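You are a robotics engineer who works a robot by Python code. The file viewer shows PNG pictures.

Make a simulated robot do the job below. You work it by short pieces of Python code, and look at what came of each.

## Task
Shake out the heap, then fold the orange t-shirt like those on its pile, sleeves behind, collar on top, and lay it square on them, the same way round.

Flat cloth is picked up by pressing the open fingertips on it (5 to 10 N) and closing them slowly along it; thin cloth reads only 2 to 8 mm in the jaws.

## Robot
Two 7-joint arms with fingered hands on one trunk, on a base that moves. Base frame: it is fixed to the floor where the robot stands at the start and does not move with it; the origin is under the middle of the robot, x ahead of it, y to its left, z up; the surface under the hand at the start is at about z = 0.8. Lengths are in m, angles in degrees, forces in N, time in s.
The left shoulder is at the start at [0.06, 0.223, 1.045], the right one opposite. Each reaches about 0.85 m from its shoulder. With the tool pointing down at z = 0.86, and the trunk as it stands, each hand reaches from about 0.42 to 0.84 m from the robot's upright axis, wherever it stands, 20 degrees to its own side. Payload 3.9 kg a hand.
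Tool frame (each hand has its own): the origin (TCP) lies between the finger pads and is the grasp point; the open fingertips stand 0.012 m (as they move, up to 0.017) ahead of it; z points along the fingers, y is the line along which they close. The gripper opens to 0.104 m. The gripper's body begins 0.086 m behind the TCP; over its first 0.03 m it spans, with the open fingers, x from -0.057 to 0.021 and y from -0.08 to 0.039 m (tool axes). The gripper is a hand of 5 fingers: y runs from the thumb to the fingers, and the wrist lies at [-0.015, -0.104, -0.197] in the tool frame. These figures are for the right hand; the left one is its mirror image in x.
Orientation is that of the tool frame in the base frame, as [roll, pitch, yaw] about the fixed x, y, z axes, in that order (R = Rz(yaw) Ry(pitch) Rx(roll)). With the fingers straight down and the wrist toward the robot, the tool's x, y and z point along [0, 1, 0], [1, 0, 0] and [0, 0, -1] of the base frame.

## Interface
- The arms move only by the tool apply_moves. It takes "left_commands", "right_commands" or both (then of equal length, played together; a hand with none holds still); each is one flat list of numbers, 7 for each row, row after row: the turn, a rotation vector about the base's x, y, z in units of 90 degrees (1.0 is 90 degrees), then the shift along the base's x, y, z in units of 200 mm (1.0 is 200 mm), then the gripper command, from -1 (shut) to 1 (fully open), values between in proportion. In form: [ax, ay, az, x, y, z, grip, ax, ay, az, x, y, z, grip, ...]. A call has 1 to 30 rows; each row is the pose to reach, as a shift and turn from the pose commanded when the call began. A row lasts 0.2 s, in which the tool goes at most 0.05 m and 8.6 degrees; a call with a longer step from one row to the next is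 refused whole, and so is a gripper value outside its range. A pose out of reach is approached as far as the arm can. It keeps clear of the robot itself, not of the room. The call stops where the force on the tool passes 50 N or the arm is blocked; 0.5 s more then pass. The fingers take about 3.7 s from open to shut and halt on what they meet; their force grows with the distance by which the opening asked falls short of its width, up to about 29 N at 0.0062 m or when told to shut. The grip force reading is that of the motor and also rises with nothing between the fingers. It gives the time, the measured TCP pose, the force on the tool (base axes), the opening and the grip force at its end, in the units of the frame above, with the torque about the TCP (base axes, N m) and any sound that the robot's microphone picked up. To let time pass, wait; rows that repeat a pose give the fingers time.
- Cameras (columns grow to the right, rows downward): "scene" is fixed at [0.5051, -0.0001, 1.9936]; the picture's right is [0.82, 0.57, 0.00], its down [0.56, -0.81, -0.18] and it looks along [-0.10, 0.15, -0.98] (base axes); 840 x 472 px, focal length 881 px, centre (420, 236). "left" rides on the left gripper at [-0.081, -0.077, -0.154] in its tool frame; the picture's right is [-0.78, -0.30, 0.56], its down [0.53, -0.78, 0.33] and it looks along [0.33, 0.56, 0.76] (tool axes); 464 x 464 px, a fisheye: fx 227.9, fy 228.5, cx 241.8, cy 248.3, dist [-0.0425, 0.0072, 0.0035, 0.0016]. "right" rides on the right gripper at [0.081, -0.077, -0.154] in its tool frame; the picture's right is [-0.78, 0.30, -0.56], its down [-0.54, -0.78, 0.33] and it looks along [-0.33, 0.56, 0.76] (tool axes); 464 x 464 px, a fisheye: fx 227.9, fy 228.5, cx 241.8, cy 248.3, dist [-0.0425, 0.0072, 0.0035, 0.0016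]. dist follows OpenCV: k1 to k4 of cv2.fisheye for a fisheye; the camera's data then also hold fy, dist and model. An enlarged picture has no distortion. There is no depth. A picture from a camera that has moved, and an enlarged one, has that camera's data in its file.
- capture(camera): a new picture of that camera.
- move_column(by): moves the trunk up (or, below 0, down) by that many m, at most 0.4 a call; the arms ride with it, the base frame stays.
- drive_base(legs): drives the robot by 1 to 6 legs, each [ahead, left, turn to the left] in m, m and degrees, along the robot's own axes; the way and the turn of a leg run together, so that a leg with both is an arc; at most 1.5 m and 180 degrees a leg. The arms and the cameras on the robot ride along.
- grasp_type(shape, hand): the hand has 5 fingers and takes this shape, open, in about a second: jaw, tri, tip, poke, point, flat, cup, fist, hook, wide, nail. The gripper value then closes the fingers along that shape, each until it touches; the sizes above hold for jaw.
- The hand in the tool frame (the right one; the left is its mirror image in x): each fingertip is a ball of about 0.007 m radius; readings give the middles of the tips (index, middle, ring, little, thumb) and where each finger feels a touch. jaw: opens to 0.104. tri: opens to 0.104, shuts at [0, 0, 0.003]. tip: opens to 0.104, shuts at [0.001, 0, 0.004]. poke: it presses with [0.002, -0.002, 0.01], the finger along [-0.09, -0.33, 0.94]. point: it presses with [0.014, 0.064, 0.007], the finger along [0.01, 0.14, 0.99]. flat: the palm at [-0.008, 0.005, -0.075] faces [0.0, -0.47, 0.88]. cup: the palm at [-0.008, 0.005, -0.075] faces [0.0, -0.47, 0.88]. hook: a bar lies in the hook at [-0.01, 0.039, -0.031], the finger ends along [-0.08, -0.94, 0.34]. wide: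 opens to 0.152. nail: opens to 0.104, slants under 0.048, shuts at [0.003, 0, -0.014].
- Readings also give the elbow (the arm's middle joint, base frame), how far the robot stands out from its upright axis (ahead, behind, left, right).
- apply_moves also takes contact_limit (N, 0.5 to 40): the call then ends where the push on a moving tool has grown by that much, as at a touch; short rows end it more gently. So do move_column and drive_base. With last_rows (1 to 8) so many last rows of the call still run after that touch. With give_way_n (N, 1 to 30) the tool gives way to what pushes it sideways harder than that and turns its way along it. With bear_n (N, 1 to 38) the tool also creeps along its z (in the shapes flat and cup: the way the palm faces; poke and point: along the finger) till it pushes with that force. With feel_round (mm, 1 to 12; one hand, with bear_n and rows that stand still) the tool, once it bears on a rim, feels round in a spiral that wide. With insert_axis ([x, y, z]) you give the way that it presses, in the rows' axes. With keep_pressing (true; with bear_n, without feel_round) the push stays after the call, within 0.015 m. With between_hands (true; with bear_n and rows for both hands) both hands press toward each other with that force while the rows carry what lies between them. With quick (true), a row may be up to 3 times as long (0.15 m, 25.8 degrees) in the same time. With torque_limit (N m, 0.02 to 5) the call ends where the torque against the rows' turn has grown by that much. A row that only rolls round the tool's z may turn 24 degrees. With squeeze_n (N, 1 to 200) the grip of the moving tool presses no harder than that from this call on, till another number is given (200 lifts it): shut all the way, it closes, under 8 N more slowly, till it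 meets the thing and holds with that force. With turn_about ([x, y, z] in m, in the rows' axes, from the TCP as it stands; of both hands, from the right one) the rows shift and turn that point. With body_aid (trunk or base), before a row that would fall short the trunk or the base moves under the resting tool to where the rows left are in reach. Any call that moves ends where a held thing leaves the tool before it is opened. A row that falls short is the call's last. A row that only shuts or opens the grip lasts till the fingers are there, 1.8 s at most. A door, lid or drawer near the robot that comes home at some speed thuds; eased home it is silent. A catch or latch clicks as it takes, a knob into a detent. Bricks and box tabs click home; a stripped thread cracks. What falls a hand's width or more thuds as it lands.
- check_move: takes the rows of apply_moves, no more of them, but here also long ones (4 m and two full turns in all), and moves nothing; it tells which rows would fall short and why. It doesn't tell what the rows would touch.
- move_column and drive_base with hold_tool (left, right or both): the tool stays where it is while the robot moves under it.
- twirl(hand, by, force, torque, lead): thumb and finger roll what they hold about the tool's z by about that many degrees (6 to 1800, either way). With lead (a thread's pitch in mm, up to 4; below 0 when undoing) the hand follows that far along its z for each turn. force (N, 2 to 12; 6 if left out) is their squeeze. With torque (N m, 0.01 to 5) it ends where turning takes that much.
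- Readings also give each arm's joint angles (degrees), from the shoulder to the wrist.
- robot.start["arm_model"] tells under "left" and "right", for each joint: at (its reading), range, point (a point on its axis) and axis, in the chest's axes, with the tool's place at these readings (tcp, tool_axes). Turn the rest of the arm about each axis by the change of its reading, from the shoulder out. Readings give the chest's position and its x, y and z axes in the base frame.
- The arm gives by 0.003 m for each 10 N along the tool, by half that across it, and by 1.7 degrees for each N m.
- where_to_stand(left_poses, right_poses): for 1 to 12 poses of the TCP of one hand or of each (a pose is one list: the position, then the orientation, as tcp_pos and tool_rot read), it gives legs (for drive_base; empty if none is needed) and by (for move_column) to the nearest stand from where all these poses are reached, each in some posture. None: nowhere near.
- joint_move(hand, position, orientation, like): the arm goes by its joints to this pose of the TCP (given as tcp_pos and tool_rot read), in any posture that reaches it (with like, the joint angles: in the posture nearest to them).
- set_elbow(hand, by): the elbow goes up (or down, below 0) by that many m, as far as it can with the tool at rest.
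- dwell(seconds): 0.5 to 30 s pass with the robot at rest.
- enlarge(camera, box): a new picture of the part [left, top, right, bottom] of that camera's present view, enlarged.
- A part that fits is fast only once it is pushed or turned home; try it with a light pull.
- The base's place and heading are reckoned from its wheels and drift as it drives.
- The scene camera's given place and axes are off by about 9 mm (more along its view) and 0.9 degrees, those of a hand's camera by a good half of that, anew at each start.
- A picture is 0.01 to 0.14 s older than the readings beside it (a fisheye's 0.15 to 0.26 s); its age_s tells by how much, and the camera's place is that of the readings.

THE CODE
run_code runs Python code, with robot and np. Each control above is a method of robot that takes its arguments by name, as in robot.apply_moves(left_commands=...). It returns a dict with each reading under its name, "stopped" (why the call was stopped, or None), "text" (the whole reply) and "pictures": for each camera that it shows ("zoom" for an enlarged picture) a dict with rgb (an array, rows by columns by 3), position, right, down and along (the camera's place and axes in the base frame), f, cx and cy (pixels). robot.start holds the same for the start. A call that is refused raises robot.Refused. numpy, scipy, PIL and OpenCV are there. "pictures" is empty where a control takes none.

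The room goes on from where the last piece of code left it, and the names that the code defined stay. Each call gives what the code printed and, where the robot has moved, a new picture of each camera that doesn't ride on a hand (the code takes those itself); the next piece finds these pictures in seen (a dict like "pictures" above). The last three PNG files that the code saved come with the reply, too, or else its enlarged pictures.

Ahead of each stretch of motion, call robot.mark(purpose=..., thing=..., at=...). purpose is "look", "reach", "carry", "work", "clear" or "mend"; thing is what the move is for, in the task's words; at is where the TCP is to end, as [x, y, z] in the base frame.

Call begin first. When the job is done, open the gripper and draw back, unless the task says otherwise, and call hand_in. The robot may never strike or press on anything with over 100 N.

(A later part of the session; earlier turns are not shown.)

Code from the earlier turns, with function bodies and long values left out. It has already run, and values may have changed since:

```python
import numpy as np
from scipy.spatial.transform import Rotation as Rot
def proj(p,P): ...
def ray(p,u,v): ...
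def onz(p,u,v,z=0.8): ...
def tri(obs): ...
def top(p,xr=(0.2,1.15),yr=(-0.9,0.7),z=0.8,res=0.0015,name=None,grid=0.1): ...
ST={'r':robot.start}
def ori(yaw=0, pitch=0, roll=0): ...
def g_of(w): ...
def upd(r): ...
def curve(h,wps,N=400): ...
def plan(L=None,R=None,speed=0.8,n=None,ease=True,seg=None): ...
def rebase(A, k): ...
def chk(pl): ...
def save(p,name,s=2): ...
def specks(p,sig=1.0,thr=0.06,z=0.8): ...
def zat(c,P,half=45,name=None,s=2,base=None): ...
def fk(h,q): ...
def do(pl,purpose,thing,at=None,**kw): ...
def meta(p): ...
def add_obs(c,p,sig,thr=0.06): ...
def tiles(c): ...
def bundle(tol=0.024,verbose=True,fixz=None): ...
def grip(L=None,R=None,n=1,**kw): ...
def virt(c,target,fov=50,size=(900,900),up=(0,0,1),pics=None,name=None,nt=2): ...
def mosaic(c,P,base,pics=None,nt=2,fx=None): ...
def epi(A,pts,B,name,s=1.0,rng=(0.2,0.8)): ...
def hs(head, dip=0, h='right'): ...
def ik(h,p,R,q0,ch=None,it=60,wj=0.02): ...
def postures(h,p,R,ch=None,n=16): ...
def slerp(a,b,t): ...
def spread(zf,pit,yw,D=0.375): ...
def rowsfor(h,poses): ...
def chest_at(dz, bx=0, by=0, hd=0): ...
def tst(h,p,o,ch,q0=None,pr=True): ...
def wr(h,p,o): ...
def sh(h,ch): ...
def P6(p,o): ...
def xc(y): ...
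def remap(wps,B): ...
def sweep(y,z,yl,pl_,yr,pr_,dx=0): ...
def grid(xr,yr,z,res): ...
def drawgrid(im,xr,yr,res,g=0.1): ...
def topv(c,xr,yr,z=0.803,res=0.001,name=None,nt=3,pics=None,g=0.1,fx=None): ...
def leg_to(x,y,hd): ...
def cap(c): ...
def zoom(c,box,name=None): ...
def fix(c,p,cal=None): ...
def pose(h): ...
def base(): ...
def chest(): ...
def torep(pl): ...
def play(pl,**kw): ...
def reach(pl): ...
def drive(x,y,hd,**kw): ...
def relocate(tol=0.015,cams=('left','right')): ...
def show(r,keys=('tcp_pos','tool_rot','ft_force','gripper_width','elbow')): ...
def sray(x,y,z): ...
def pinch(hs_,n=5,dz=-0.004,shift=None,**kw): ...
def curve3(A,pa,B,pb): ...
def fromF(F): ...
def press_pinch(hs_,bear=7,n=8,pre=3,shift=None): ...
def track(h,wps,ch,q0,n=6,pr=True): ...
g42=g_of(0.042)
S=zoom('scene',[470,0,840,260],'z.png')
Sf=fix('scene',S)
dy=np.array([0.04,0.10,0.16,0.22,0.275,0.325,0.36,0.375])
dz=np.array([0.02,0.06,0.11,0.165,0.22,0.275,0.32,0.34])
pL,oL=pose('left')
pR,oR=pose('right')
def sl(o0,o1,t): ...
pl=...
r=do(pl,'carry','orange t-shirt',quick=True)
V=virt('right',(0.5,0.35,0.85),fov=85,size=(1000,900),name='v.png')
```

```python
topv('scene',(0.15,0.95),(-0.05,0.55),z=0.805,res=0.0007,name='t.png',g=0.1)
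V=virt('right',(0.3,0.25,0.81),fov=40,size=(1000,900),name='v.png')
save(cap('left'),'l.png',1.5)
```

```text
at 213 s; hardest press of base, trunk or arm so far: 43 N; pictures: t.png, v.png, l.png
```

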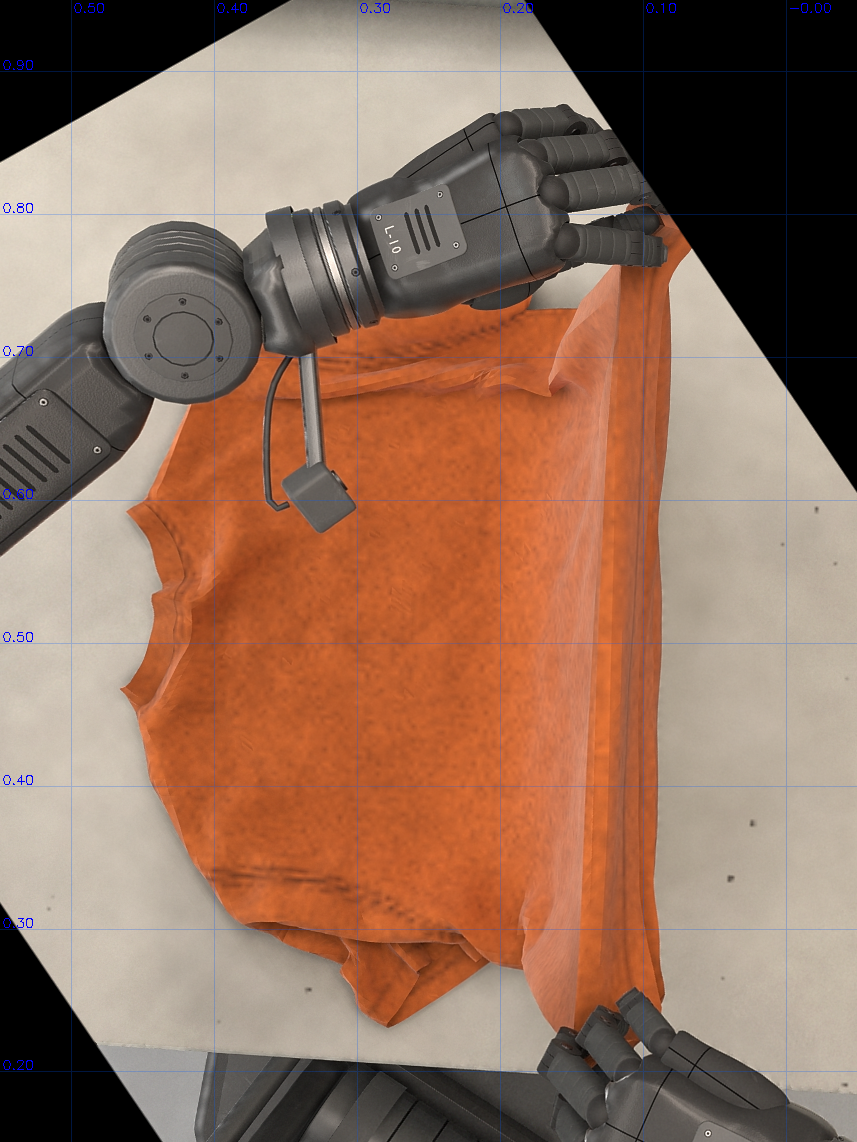

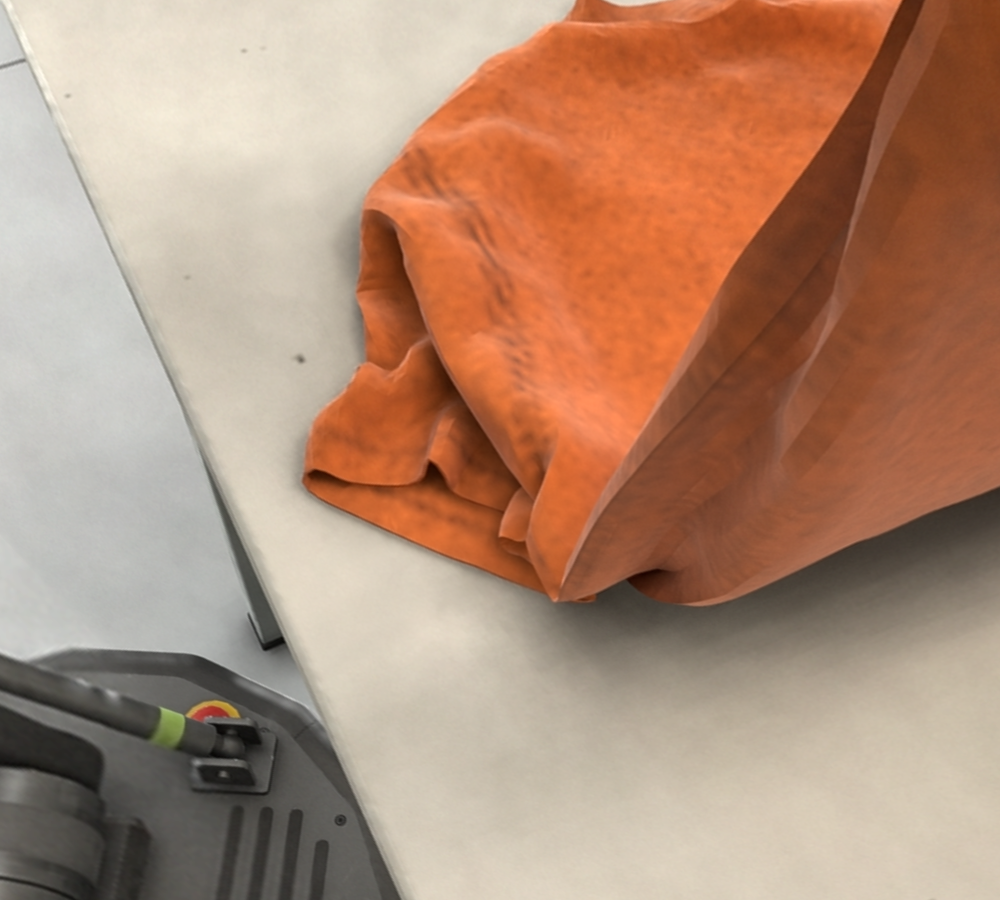

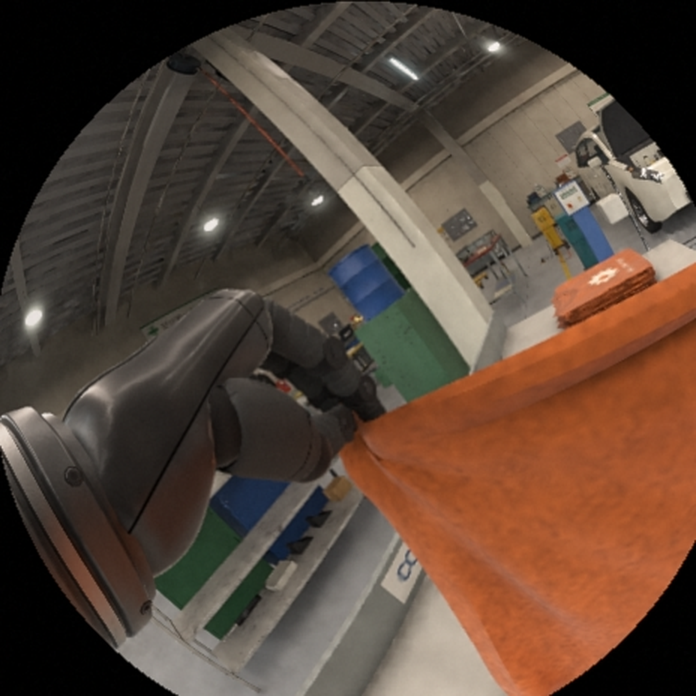

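```python
qL=np.array(ST['r']['left_joint angles']); qR=np.array(ST['r']['right_joint angles'])
pL,oL=pose('left'); pR,oR=pose('right')
for B,dzc in [((-0.008,0.04,-24),0.184-0.12),((-0.008,0.0,-24),0.184-0.06),((-0.008,0.02,-33),0.184)]:
    print(B,dzc)
    ch=chest_at(0.184,*B); q1=track('left',[(pL,oL),(pL,oL)],ch,qL); q2=track('right',[(pR,oR),(pR,oR)],ch,qR)
    ch=chest_at(dzc,*B)
    track('left',[(pL,oL),(pL,oL),((0.69,-0.16,0.825),ori(-75,15))],ch,q1)
    track('right',[(pR,oR),(pR,oR),((0.266,-0.135,0.84),ori(70,35))],ch,q2)
```

```text
(-0.008, 0.04, -24) 0.064
  left [0.7  0.07 1.13] OK  [ 56.  44. -22.  62. 114. -60. -62.] 0.0 0.0 el [0.37 0.36 1.11] d 0.562
  right [0.28 0.09 1.13] OK  [ 95.  19. -89. 127.  62. -30.  36.] 0.0 0.0 el [ 0.16 -0.38  1.26] d 0.32
  left [0.7  0.07 1.13] OK  [ 71.  46. -17.  69. 104. -67. -43.] 0.0 0.0 el [0.42 0.35 1.03] d 0.542
  left [ 0.69 -0.16  0.82] OK  [ 71.  14. -42.  41.  79. -54. -48.] 0.0 0.0 el [0.42 0.17 0.98] d 0.604
  right [0.28 0.09 1.13] OK  [113.  17. -73. 124.  85. -40.  34.] 0.0 0.0 el [ 0.19 -0.38  1.2 ] d 0.332
  right [ 0.27 -0.14  0.84] OK  [ 49.  58. -68. 120. 126. -37. -74.] 0.0 0.0 el [-0.05 -0.48  0.98] d 0.351
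(-0.008, 0.0, -24) 0.124
  left [0.7  0.07 1.13] OK  [ 54.  46. -18.  60. 115. -64. -64.] 0.0 0.0 el [0.37 0.33 1.11] d 0.566
  right [0.28 0.09 1.13] OK  [ 93.  11. -87. 124.  57. -35.  42.] 0.0 0.0 el [ 0.19 -0.38  1.25] d 0.333
  left [0.7  0.07 1.13] OK  [ 60.  45. -10.  65. 106. -70. -53.] 0.0 0.0 el [0.39 0.32 1.06] d 0.553
  left [ 0.69 -0.16  0.82] OK  [ 65.  12. -34.  29.  80. -53. -64.] 0.0 0.0 el [0.4  0.13 1.03] d 0.62
  right [0.28 0.09 1.13] OK  [102.  10. -79. 124.  67. -39.  41.] 0.0 0.0 el [ 0.21 -0.38  1.22] d 0.333
  right [ 0.27 -0.14  0.84] OK  [  90.   41. -134.  113.   36.   25.   23.] 0.0 0.0 el [ 0.08 -0.51  1.14] d 0.383
(-0.008, 0.02, -33) 0.184
  left [0.7  0.07 1.13] OK  [ 38.  56.  -6.  71. 117. -60. -60.] 0.0 0.0 el [0.38 0.36 1.1 ] d 0.536
  right [0.28 0.09 1.13] OK  [ 98.   8. -91. 120.  69. -25.  30.] 0.0 0.0 el [ 0.14 -0.37  1.27] d 0.352
  left [0.7  0.07 1.13] OK  [ 38.  50.   4.  71. 106. -66. -57.] 0.0 0.0 el [0.38 0.33 1.08] d 0.536
  left [ 0.69 -0.16  0.82] OK  [ 61.  14. -22.  15.  80. -49. -78.] 0.0 0.0 el [0.4  0.1  1.09] d 0.63
  right [0.28 0.09 1.13] OK  [ 94.   8. -88. 120.  70. -28.  27.] 0.0 0.0 el [ 0.14 -0.38  1.25] d 0.352
  right [ 0.27 -0.14  0.84] OK  [ 37.  35. -68.  92. 123. -49. -89.] 0.0 0.0 el [-0.07 -0.41  1.01] d 0.467
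at 213 s; hardest press of base, trunk or arm so far: 43 N; pictures: none, as the robot has not moved
```

```python
robot.mark(purpose='carry',thing='orange t-shirt',at=[0.69,-0.16,0.825])
r=drive(-0.012,0.04,-26,hold_tool='both')
print(pose('left')[0],pose('right')[0],base())
if r['stopped'] is None:
    r=upd(robot.move_column(by=-0.12,hold_tool='both')); show(r)
print(pose('left')[0],pose('right')[0],base(),chest()[0])
relocate()
print(pose('left')[0],pose('right')[0],base())
```

```text
t 219.6 stopped: None ['hardest press of base, trunk or arm so far: 43 N']
  left tcp_pos=[0.7029, 0.0724, 1.1353] tool_rot=[134.9, -0.1, 18.3] ft_force=[-0.8, 0.2, -0.5] gripper_width=0.0009 elbow=[0.372, 0.398, 1.168]
  right tcp_pos=[0.2778, 0.0944, 1.1342] tool_rot=[152.2, 0.4, 156.0] ft_force=[1.1, -0.4, -0.8] gripper_width=0.0015 elbow=[0.147, -0.376, 1.288]
[-0.0101, 0.0393, -25.7]
[0.70426109 0.0743767  1.1353    ] [0.27917079 0.09656342 1.1342    ] (array([-0.00875338,  0.04158989,  0.        ]), np.float64(-25.725167533757126))
t 222.1 stopped: None ['hardest press of base, trunk or arm so far: 43 N']
  left tcp_pos=[0.7023, 0.0722, 1.1359] tool_rot=[134.9, -0.1, 18.2] ft_force=[-0.7, 0.0, -0.7] gripper_width=0.0009 elbow=[0.393, 0.4019, 1.095]
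  right tcp_pos=[0.2778, 0.0945, 1.135] tool_rot=[152.2, 0.4, 156.0] ft_force=[1.1, -0.2, -0.7] gripper_width=0.0015 elbow=[0.142, -0.376, 1.254]
[0.703661   0.07417696 1.1359    ] [0.27917084 0.09666342 1.135     ] (array([-0.00875334,  0.04168989,  0.        ]), np.float64(-25.725167533757126)) [-0.01215242  0.04379138  1.1136    ]
matched 19 of 19 spread [0.47 0.8 ] shift mm [3.5 1.5] deg 0.01 rms mm 0.42
[0.70712052 0.07570904 1.1359    ] [0.2826266 0.0981244 1.135    ] (array([-0.00528837,  0.04310265,  0.        ]), np.float64(-25.71557093812166))
at 223 s; hardest press of base, trunk or arm so far: 43 N; pictures: scene, 772_zoom.png, 773_zoom.png, 774_zoom.png
```

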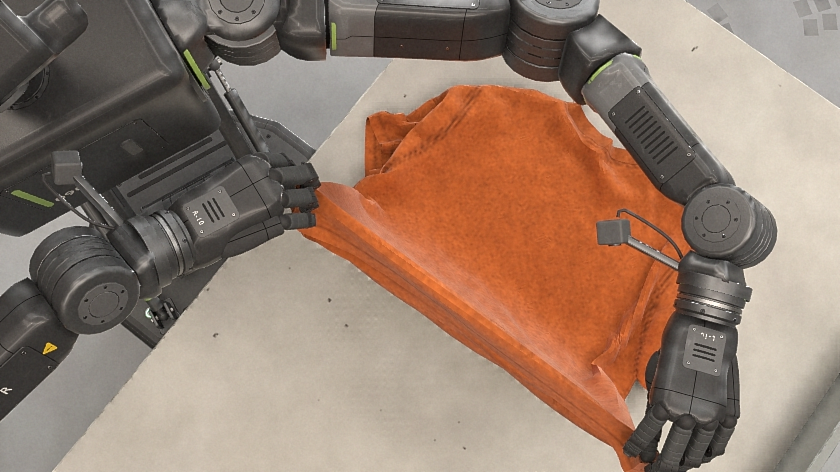

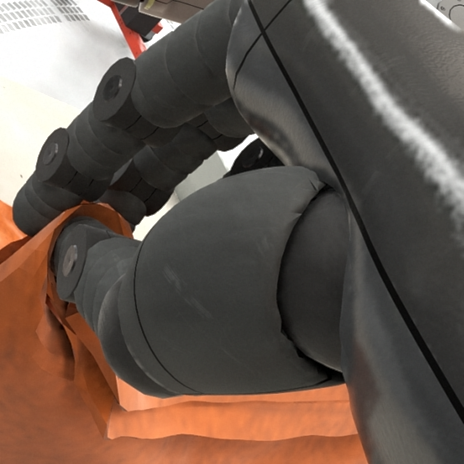

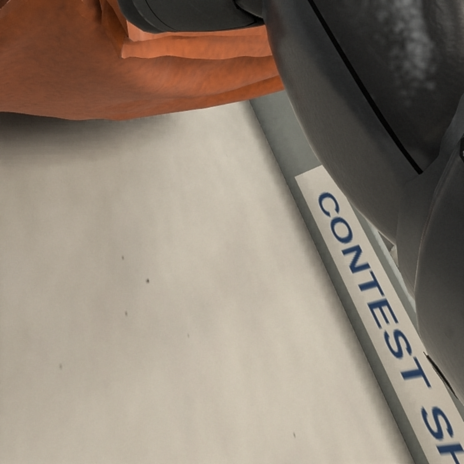

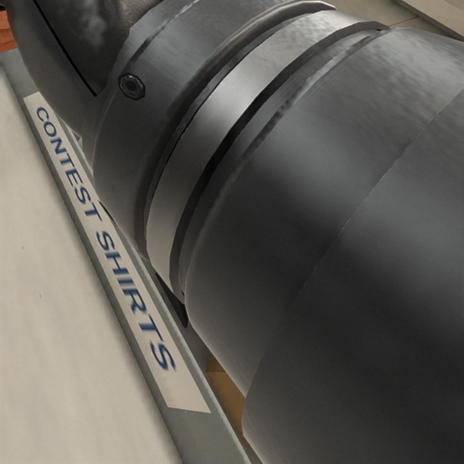

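```python
pl=plan(L=[((0.705,-0.055,0.99),ori(-73,35)),((0.702,-0.158,0.875),ori(-75,25))],
        R=[((0.282,-0.032,0.99),ori(66,32)),((0.280,-0.135,0.882),ori(68,40))],speed=0.85)
print(reach(pl))
r=do(pl,'carry','orange t-shirt')
V=virt('right',(0.42,-0.13,0.83),fov=95,size=(1000,900),name='v.png')
save(cap('left'),'l.png',1.5)
```

```text
(True, 'every row is in reach')
t 225.8 stopped: None ['hardest press of base, trunk or arm so far: 43 N']
  left tcp_pos=[0.6968, -0.1631, 0.8745] tool_rot=[155.0, -0.1, 15.1] ft_force=[-0.5, 0.1, -0.5] gripper_width=0.0009 elbow=[0.436, 0.214, 1.03]
  right tcp_pos=[0.2754, -0.1397, 0.8813] tool_rot=[139.9, -0.1, 157.9] ft_force=[0.7, -0.1, -0.6] gripper_width=0.0015 elbow=[-0.055, -0.482, 0.988]
at 226 s; hardest press of base, trunk or arm so far: 43 N; pictures: scene, v.png, l.png
```

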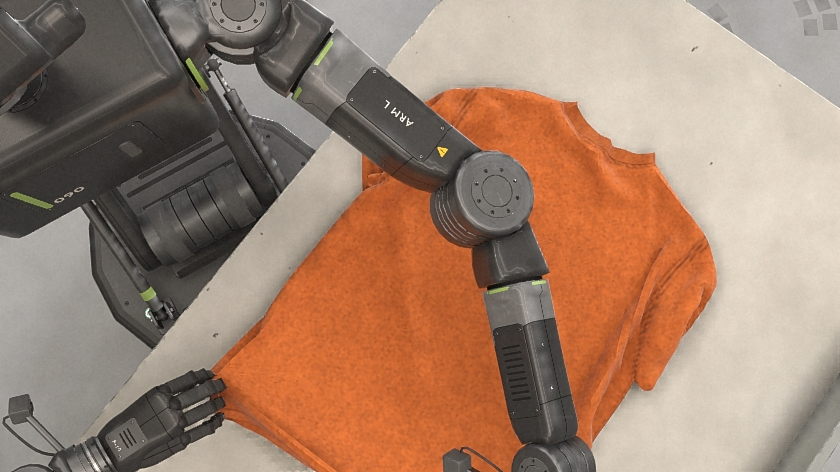

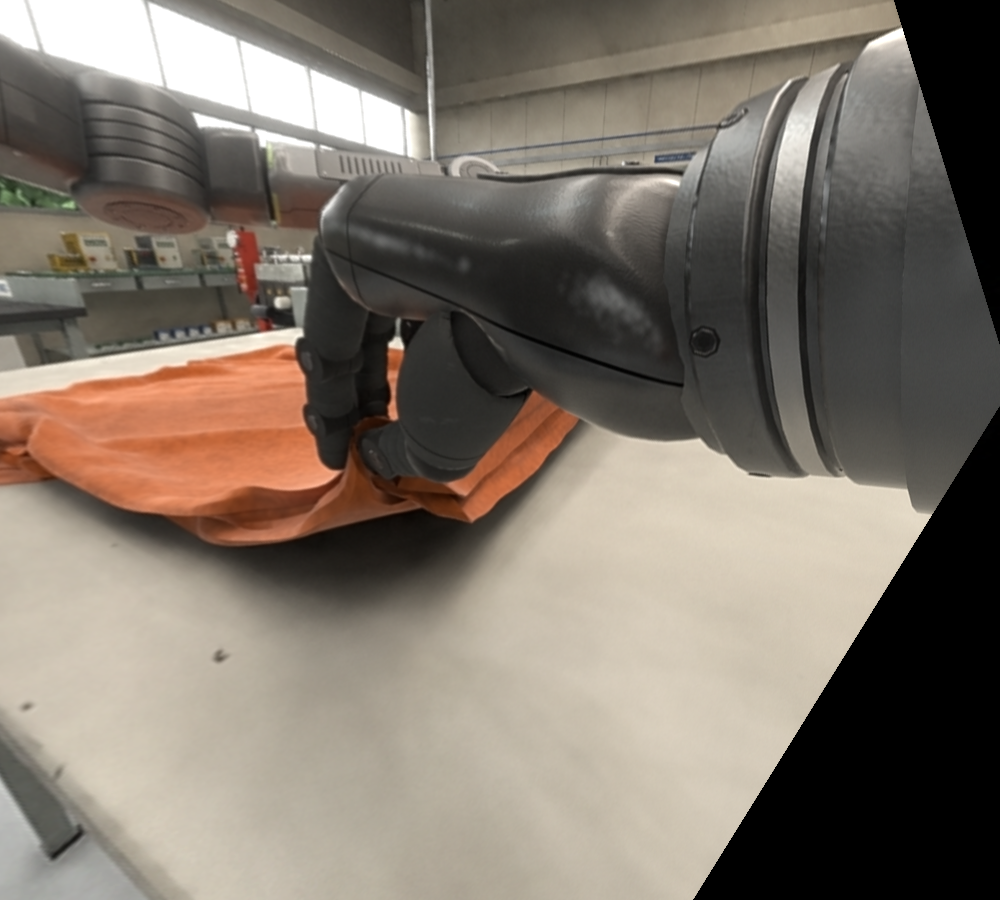

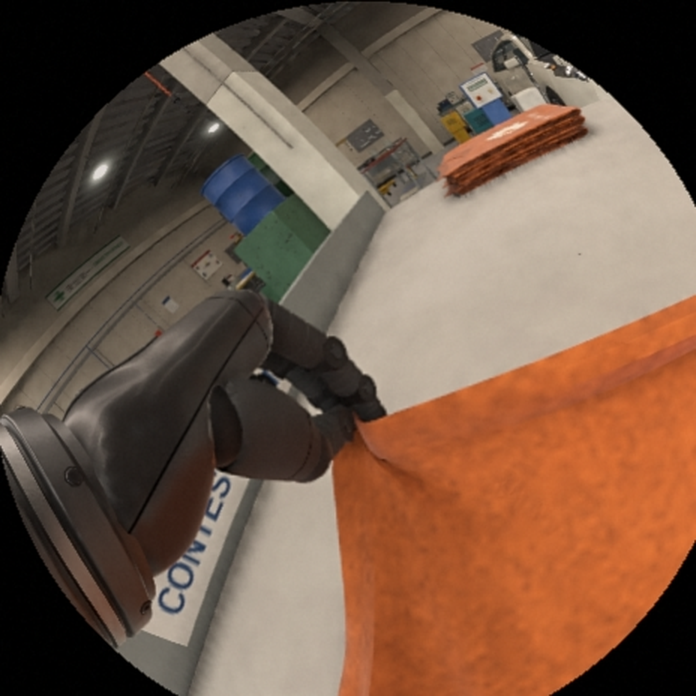

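```python
pl=plan(L=[((0.702,-0.178,0.823),ori(-78,12))],R=[((0.278,-0.155,0.832),ori(68,25))],speed=0.5)
print(reach(pl))
r=do(pl,'carry','orange t-shirt')
robot.mark(purpose='clear',thing='orange t-shirt',at=[0.68,-0.16,0.92])
r=grip(L=g_of(0.032),R=g_of(0.032))
save(cap('left'),'l.png',1.5); save(cap('right'),'r.png',1.5)
```

```text
(True, 'every row is in reach')
t 228.1 stopped: None ['hardest press of base, trunk or arm so far: 43 N']
  left tcp_pos=[0.6978, -0.181, 0.8229] tool_rot=[168.2, 0.1, 12.0] ft_force=[-0.5, -0.2, 0.2] gripper_width=0.0009 elbow=[0.413, 0.094, 1.049]
  right tcp_pos=[0.2727, -0.1587, 0.8322] tool_rot=[155.0, 0.0, 158.2] ft_force=[0.9, -0.2, -0.4] gripper_width=0.0015 elbow=[-0.034, -0.489, 1.013]
t 229.4 stopped: None ['hardest press of base, trunk or arm so far: 43 N']
  left tcp_pos=[0.6978, -0.181, 0.8226] tool_rot=[168.2, 0.1, 11.9] ft_force=[0.4, -0.1, 0.3] gripper_width=0.0316 elbow=[0.413, 0.094, 1.048]
  right tcp_pos=[0.2725, -0.159, 0.8321] tool_rot=[155.0, -0.1, 158.1] ft_force=[-0.1, -0.4, -0.3] gripper_width=0.0325 elbow=[-0.034, -0.489, 1.013]
at 229 s; hardest press of base, trunk or arm so far: 43 N; pictures: scene, l.png, r.png
```

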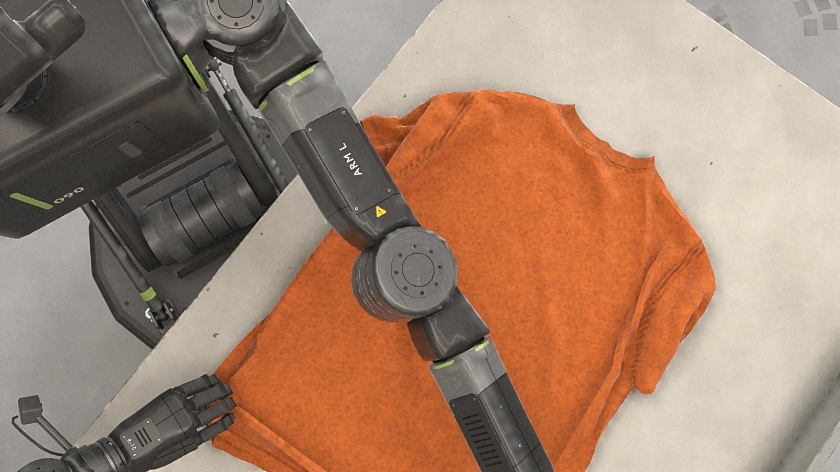

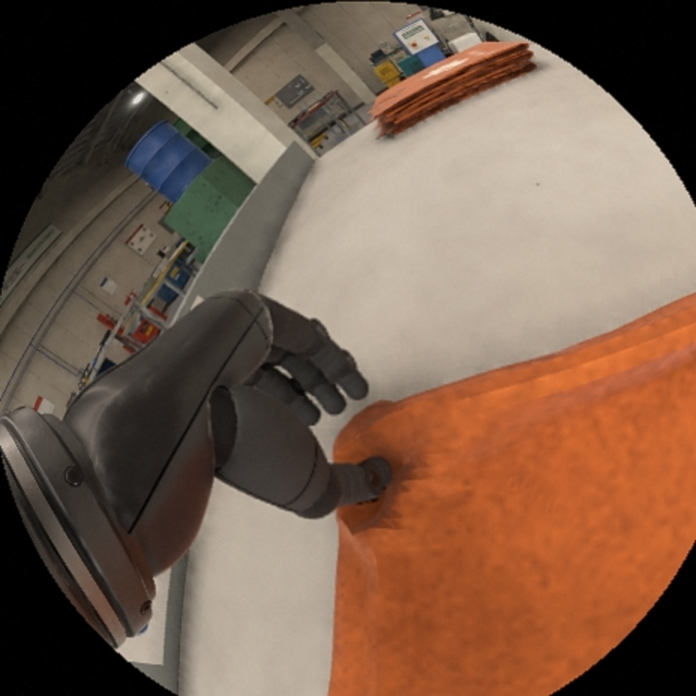

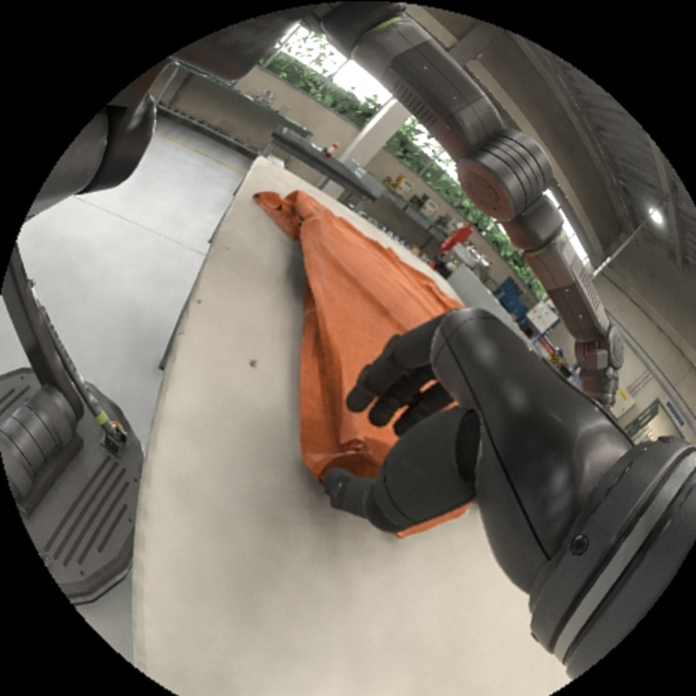

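```python
pl=plan(L=[((0.705,-0.165,0.885),ori(-75,12),g42),((0.75,-0.02,0.98),ori(-60,14),g42),((0.785,0.12,1.0),ori(-48,15),g42)],
        R=[((0.272,-0.175,0.895),ori(62,20),g42),((0.40,-0.25,0.99),ori(38,10),g42),((0.56,-0.29,1.0),ori(15,5),g42)],speed=0.9)
print(reach(pl))
r=do(pl,'clear','orange t-shirt')
VL=virt('left',(0.70,0.05,0.80),fov=90,size=(1000,1000),up=(1,0,0),name='vl.png')
topv('right',(0.15,0.85),(-0.35,0.25),z=0.805,res=0.0007,name='t.png',g=0.1)
```

```text
(True, 'every row is in reach')
t 233.1 stopped: None ['hardest press of base, trunk or arm so far: 43 N']
  left tcp_pos=[0.7801, 0.1167, 1.0003] tool_rot=[165.1, 0.2, 42.1] ft_force=[0.2, 0.0, 0.1] gripper_width=0.0406 elbow=[0.414, 0.364, 1.122]
  right tcp_pos=[0.5557, -0.2928, 1.0001] tool_rot=[175.3, 0.1, 105.1] ft_force=[0.4, -0.4, -0.5] gripper_width=0.0415 elbow=[0.148, -0.413, 1.153]
at 233 s; hardest press of base, trunk or arm so far: 43 N; pictures: scene, vl.png, t.png
```

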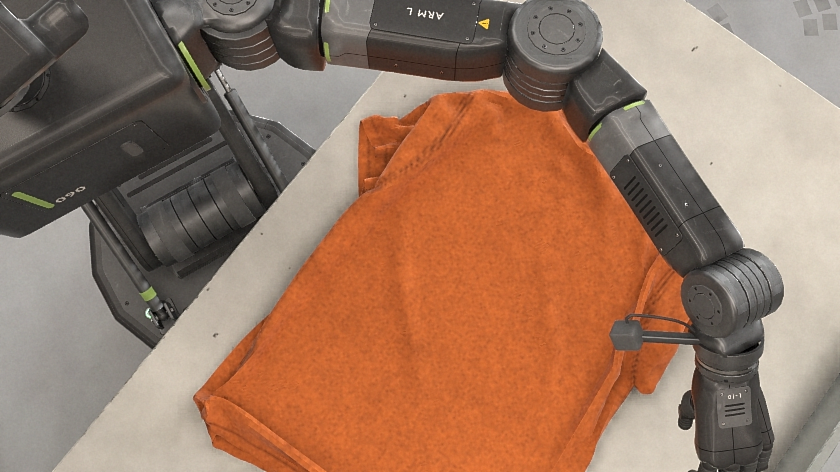

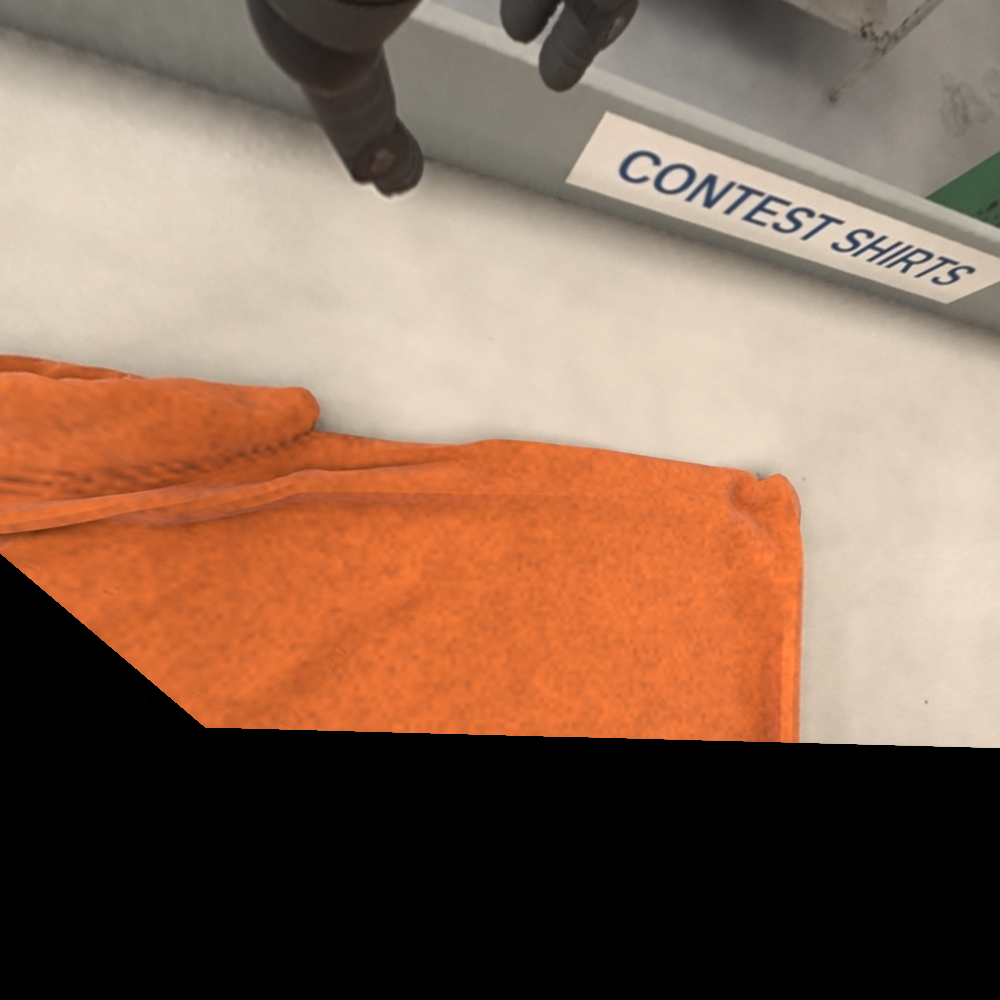

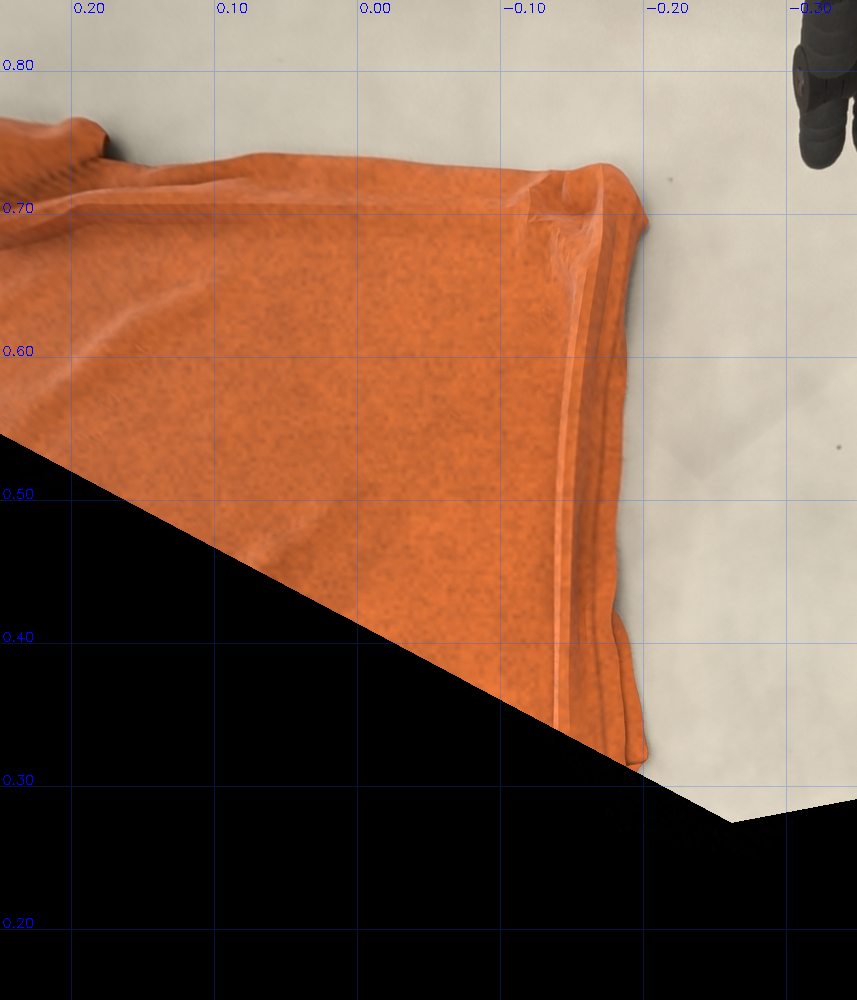

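```python
VL=virt('left',(0.76,0.27,0.81),fov=45,size=(1000,900),name='vl.png')
topv('scene',(0.15,0.45),(-0.25,0.0),z=0.808,res=0.0003,name='t.png',g=0.05)
VR=virt('right',(0.35,-0.18,0.81),fov=45,size=(1000,800),name='vr.png')
```

```text
at 233 s; hardest press of base, trunk or arm so far: 43 N; pictures: vl.png, t.png, vr.png
```

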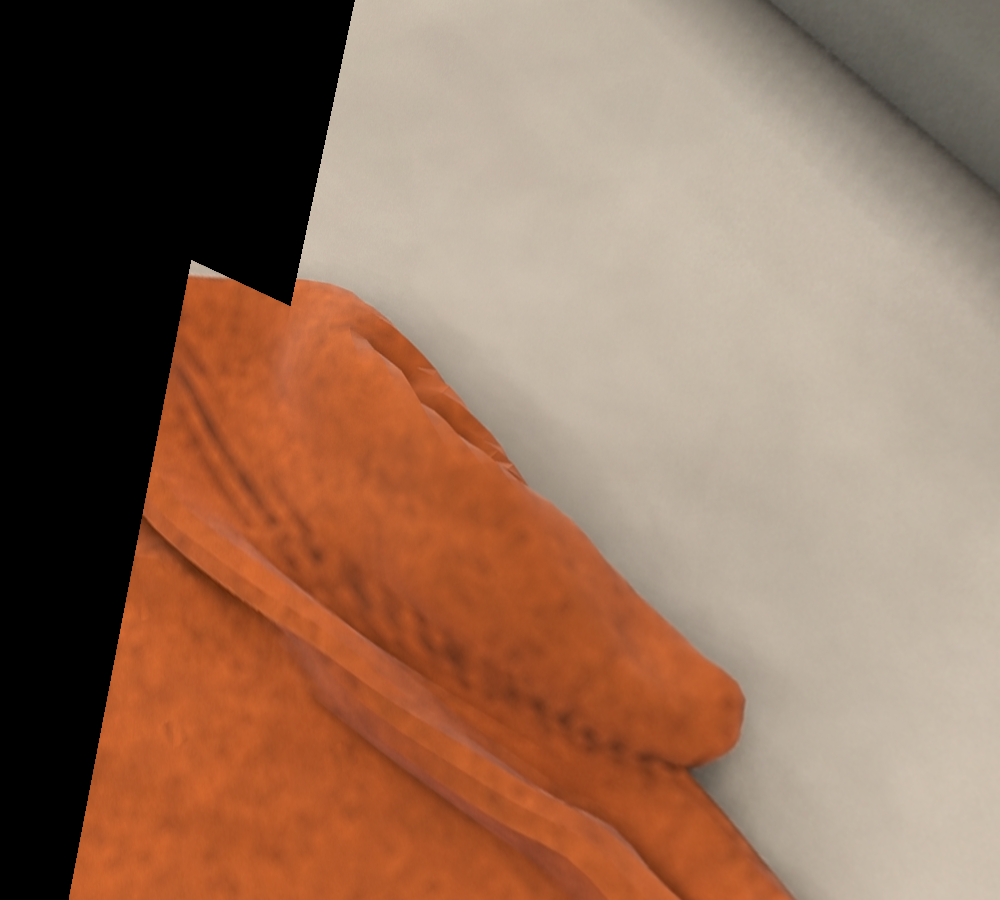

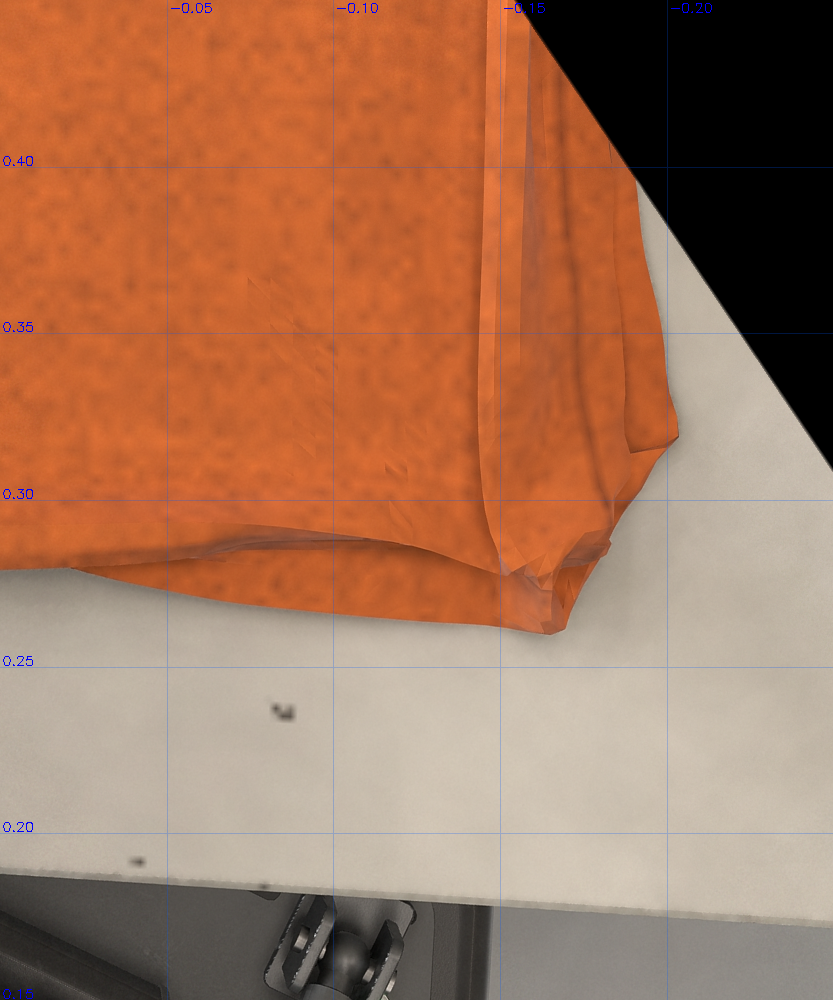

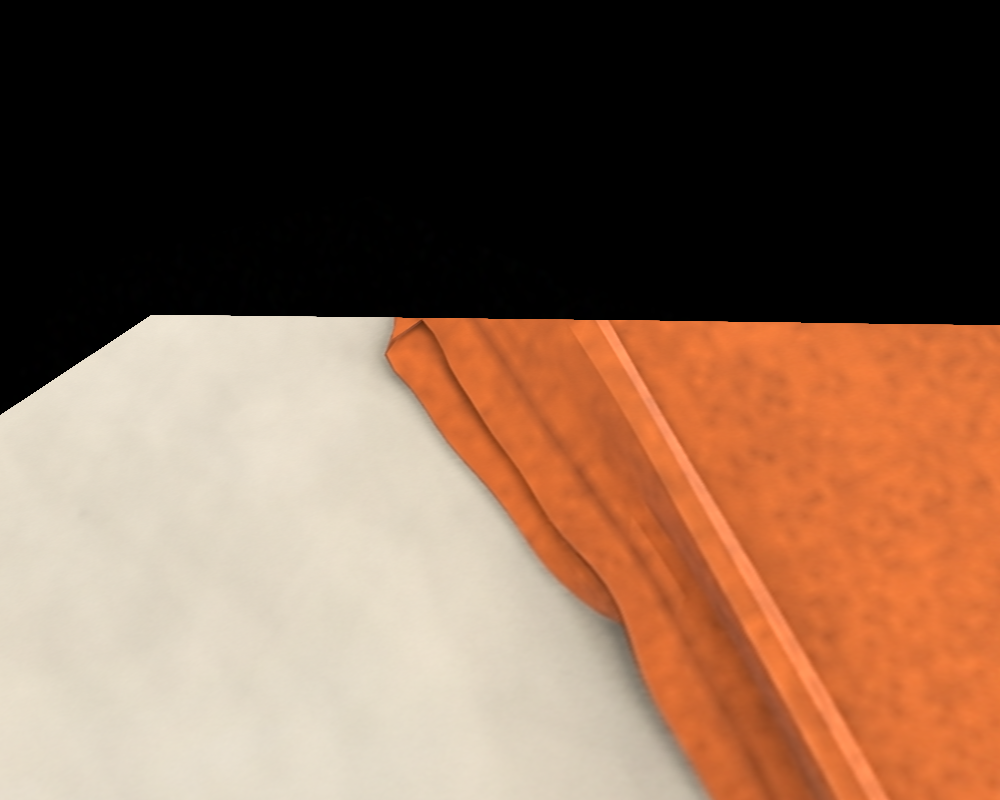

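```python
robot.mark(purpose='reach',thing='far sleeve of the orange t-shirt',at=[0.70,0.48,1.0])
r=drive(-0.005,0.10,-3.5,hold_tool='right')
relocate()
print(pose('left')[0],pose('right')[0],base(),chest()[0])
topv('scene',(0.15,0.95),(-0.25,0.55),z=0.805,res=0.0008,name='t.png',g=0.1)
VL=virt('left',(0.76,0.30,0.81),fov=60,size=(1000,900),name='vl.png')
save(cap('left'),'l.png',1.5)
```

```text
t 237.0 stopped: None ['hardest press of base, trunk or arm so far: 43 N']
  left tcp_pos=[0.6926, 0.4676, 1.0007] tool_rot=[165.1, 0.1, 64.4] ft_force=[0.1, 0.1, 0.1] gripper_width=0.0406 elbow=[0.261, 0.5581, 1.121]
  right tcp_pos=[0.5567, -0.293, 1.0005] tool_rot=[175.1, 0.2, 105.4] ft_force=[0.4, 0.1, -0.3] gripper_width=0.0415 elbow=[0.156, -0.423, 1.136]
[-0.0114, 0.0968, -3.6]
matched 8 of 10 spread [0.19 0.99] shift mm [-1.6 -2.2] deg -0.05 rms mm 0.16
[0.69608925 0.46890358 1.0007    ] [ 0.55935294 -0.29154651  1.0005    ] (array([-0.00831807,  0.09887796,  0.        ]), np.float64(-3.6630049647603915)) [-0.00901906  0.09797873  1.1118    ]
at 237 s; hardest press of base, trunk or arm so far: 43 N; pictures: scene, t.png, vl.png, l.png
```

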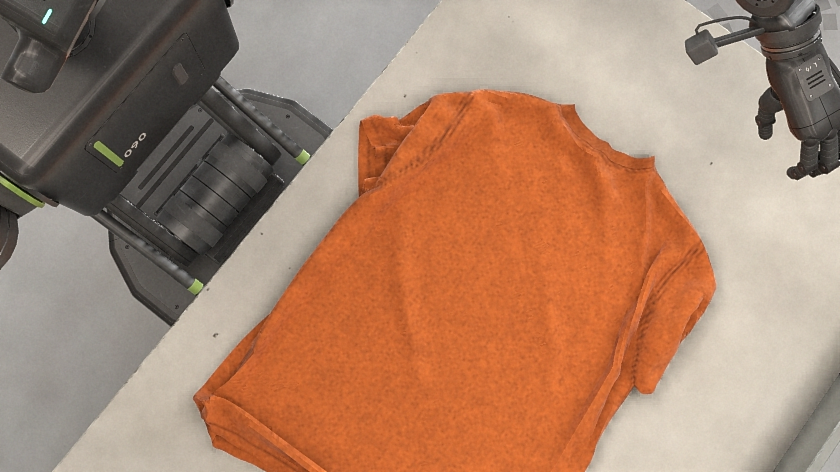

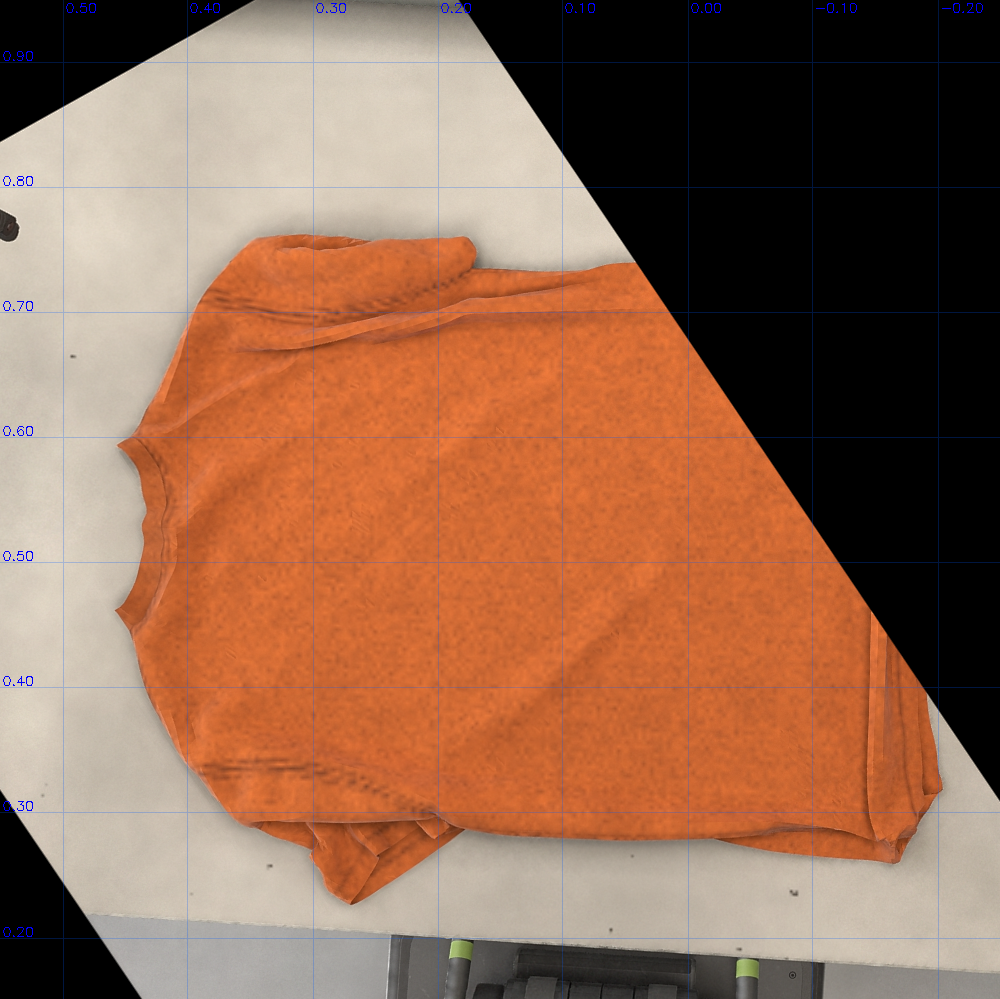

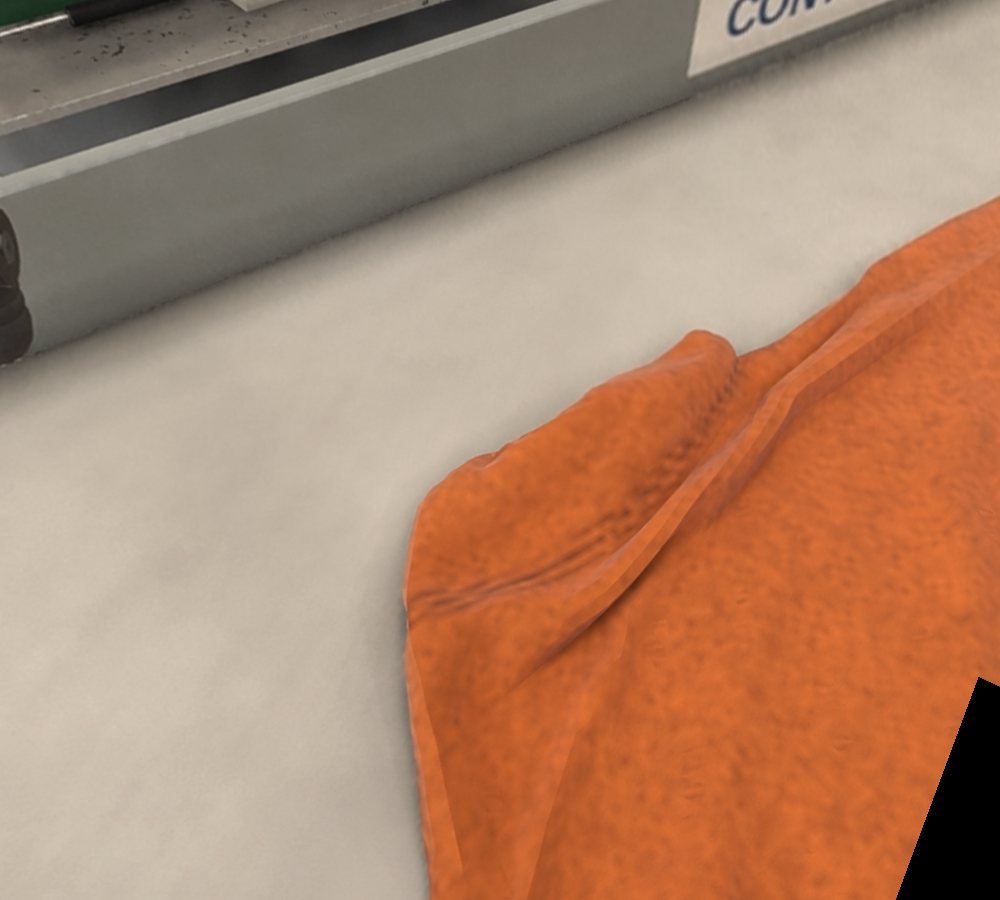

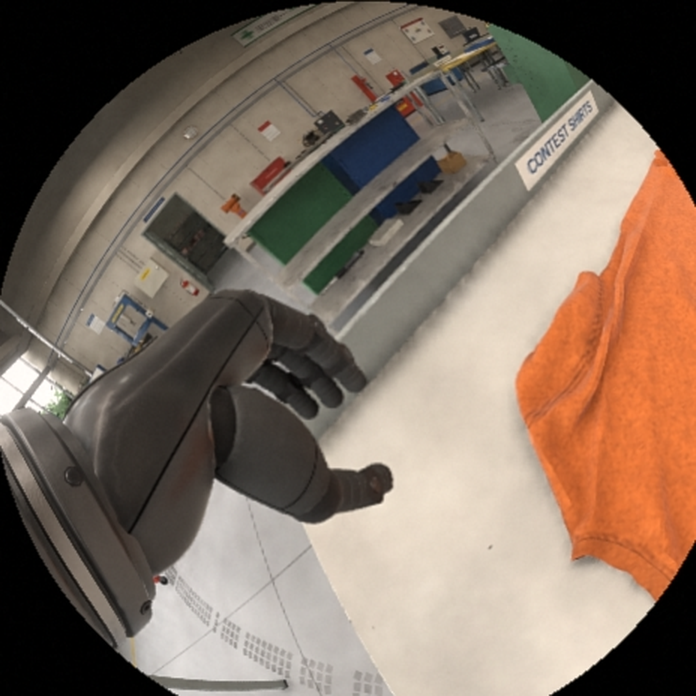

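```python
oL=ori(-4,0); oR=ori(-2,0)
pl=plan(L=[((0.728,0.37,0.92),ori(-10,4),g42),((0.740,0.337,0.865),oL,g42)],
        R=[((0.675,-0.195,0.92),ori(2,1),g42),((0.700,-0.162,0.865),oR,g42)],speed=0.85)
print(reach(pl))
r=do(pl,'reach','far side of the orange t-shirt')
topv('left',(0.62,0.82),(0.22,0.46),z=0.812,res=0.0003,name='tl.png',g=0.05)
topv('right',(0.60,0.80),(-0.26,-0.04),z=0.806,res=0.0003,name='tr.png',g=0.05)
```

```text
(True, 'every row is in reach')
t 239.7 stopped: None ['hardest press of base, trunk or arm so far: 43 N']
  left tcp_pos=[0.7367, 0.3353, 0.8647] tool_rot=[-179.9, 0.1, 85.8] ft_force=[0.0, 0.2, 0.1] gripper_width=0.0406 elbow=[0.342, 0.443, 1.101]
  right tcp_pos=[0.6971, -0.1627, 0.8642] tool_rot=[179.9, 0.0, 88.3] ft_force=[0.1, -0.4, -0.5] gripper_width=0.0415 elbow=[0.305, -0.276, 1.094]
at 240 s; hardest press of base, trunk or arm so far: 43 N; pictures: scene, tl.png, tr.png
```

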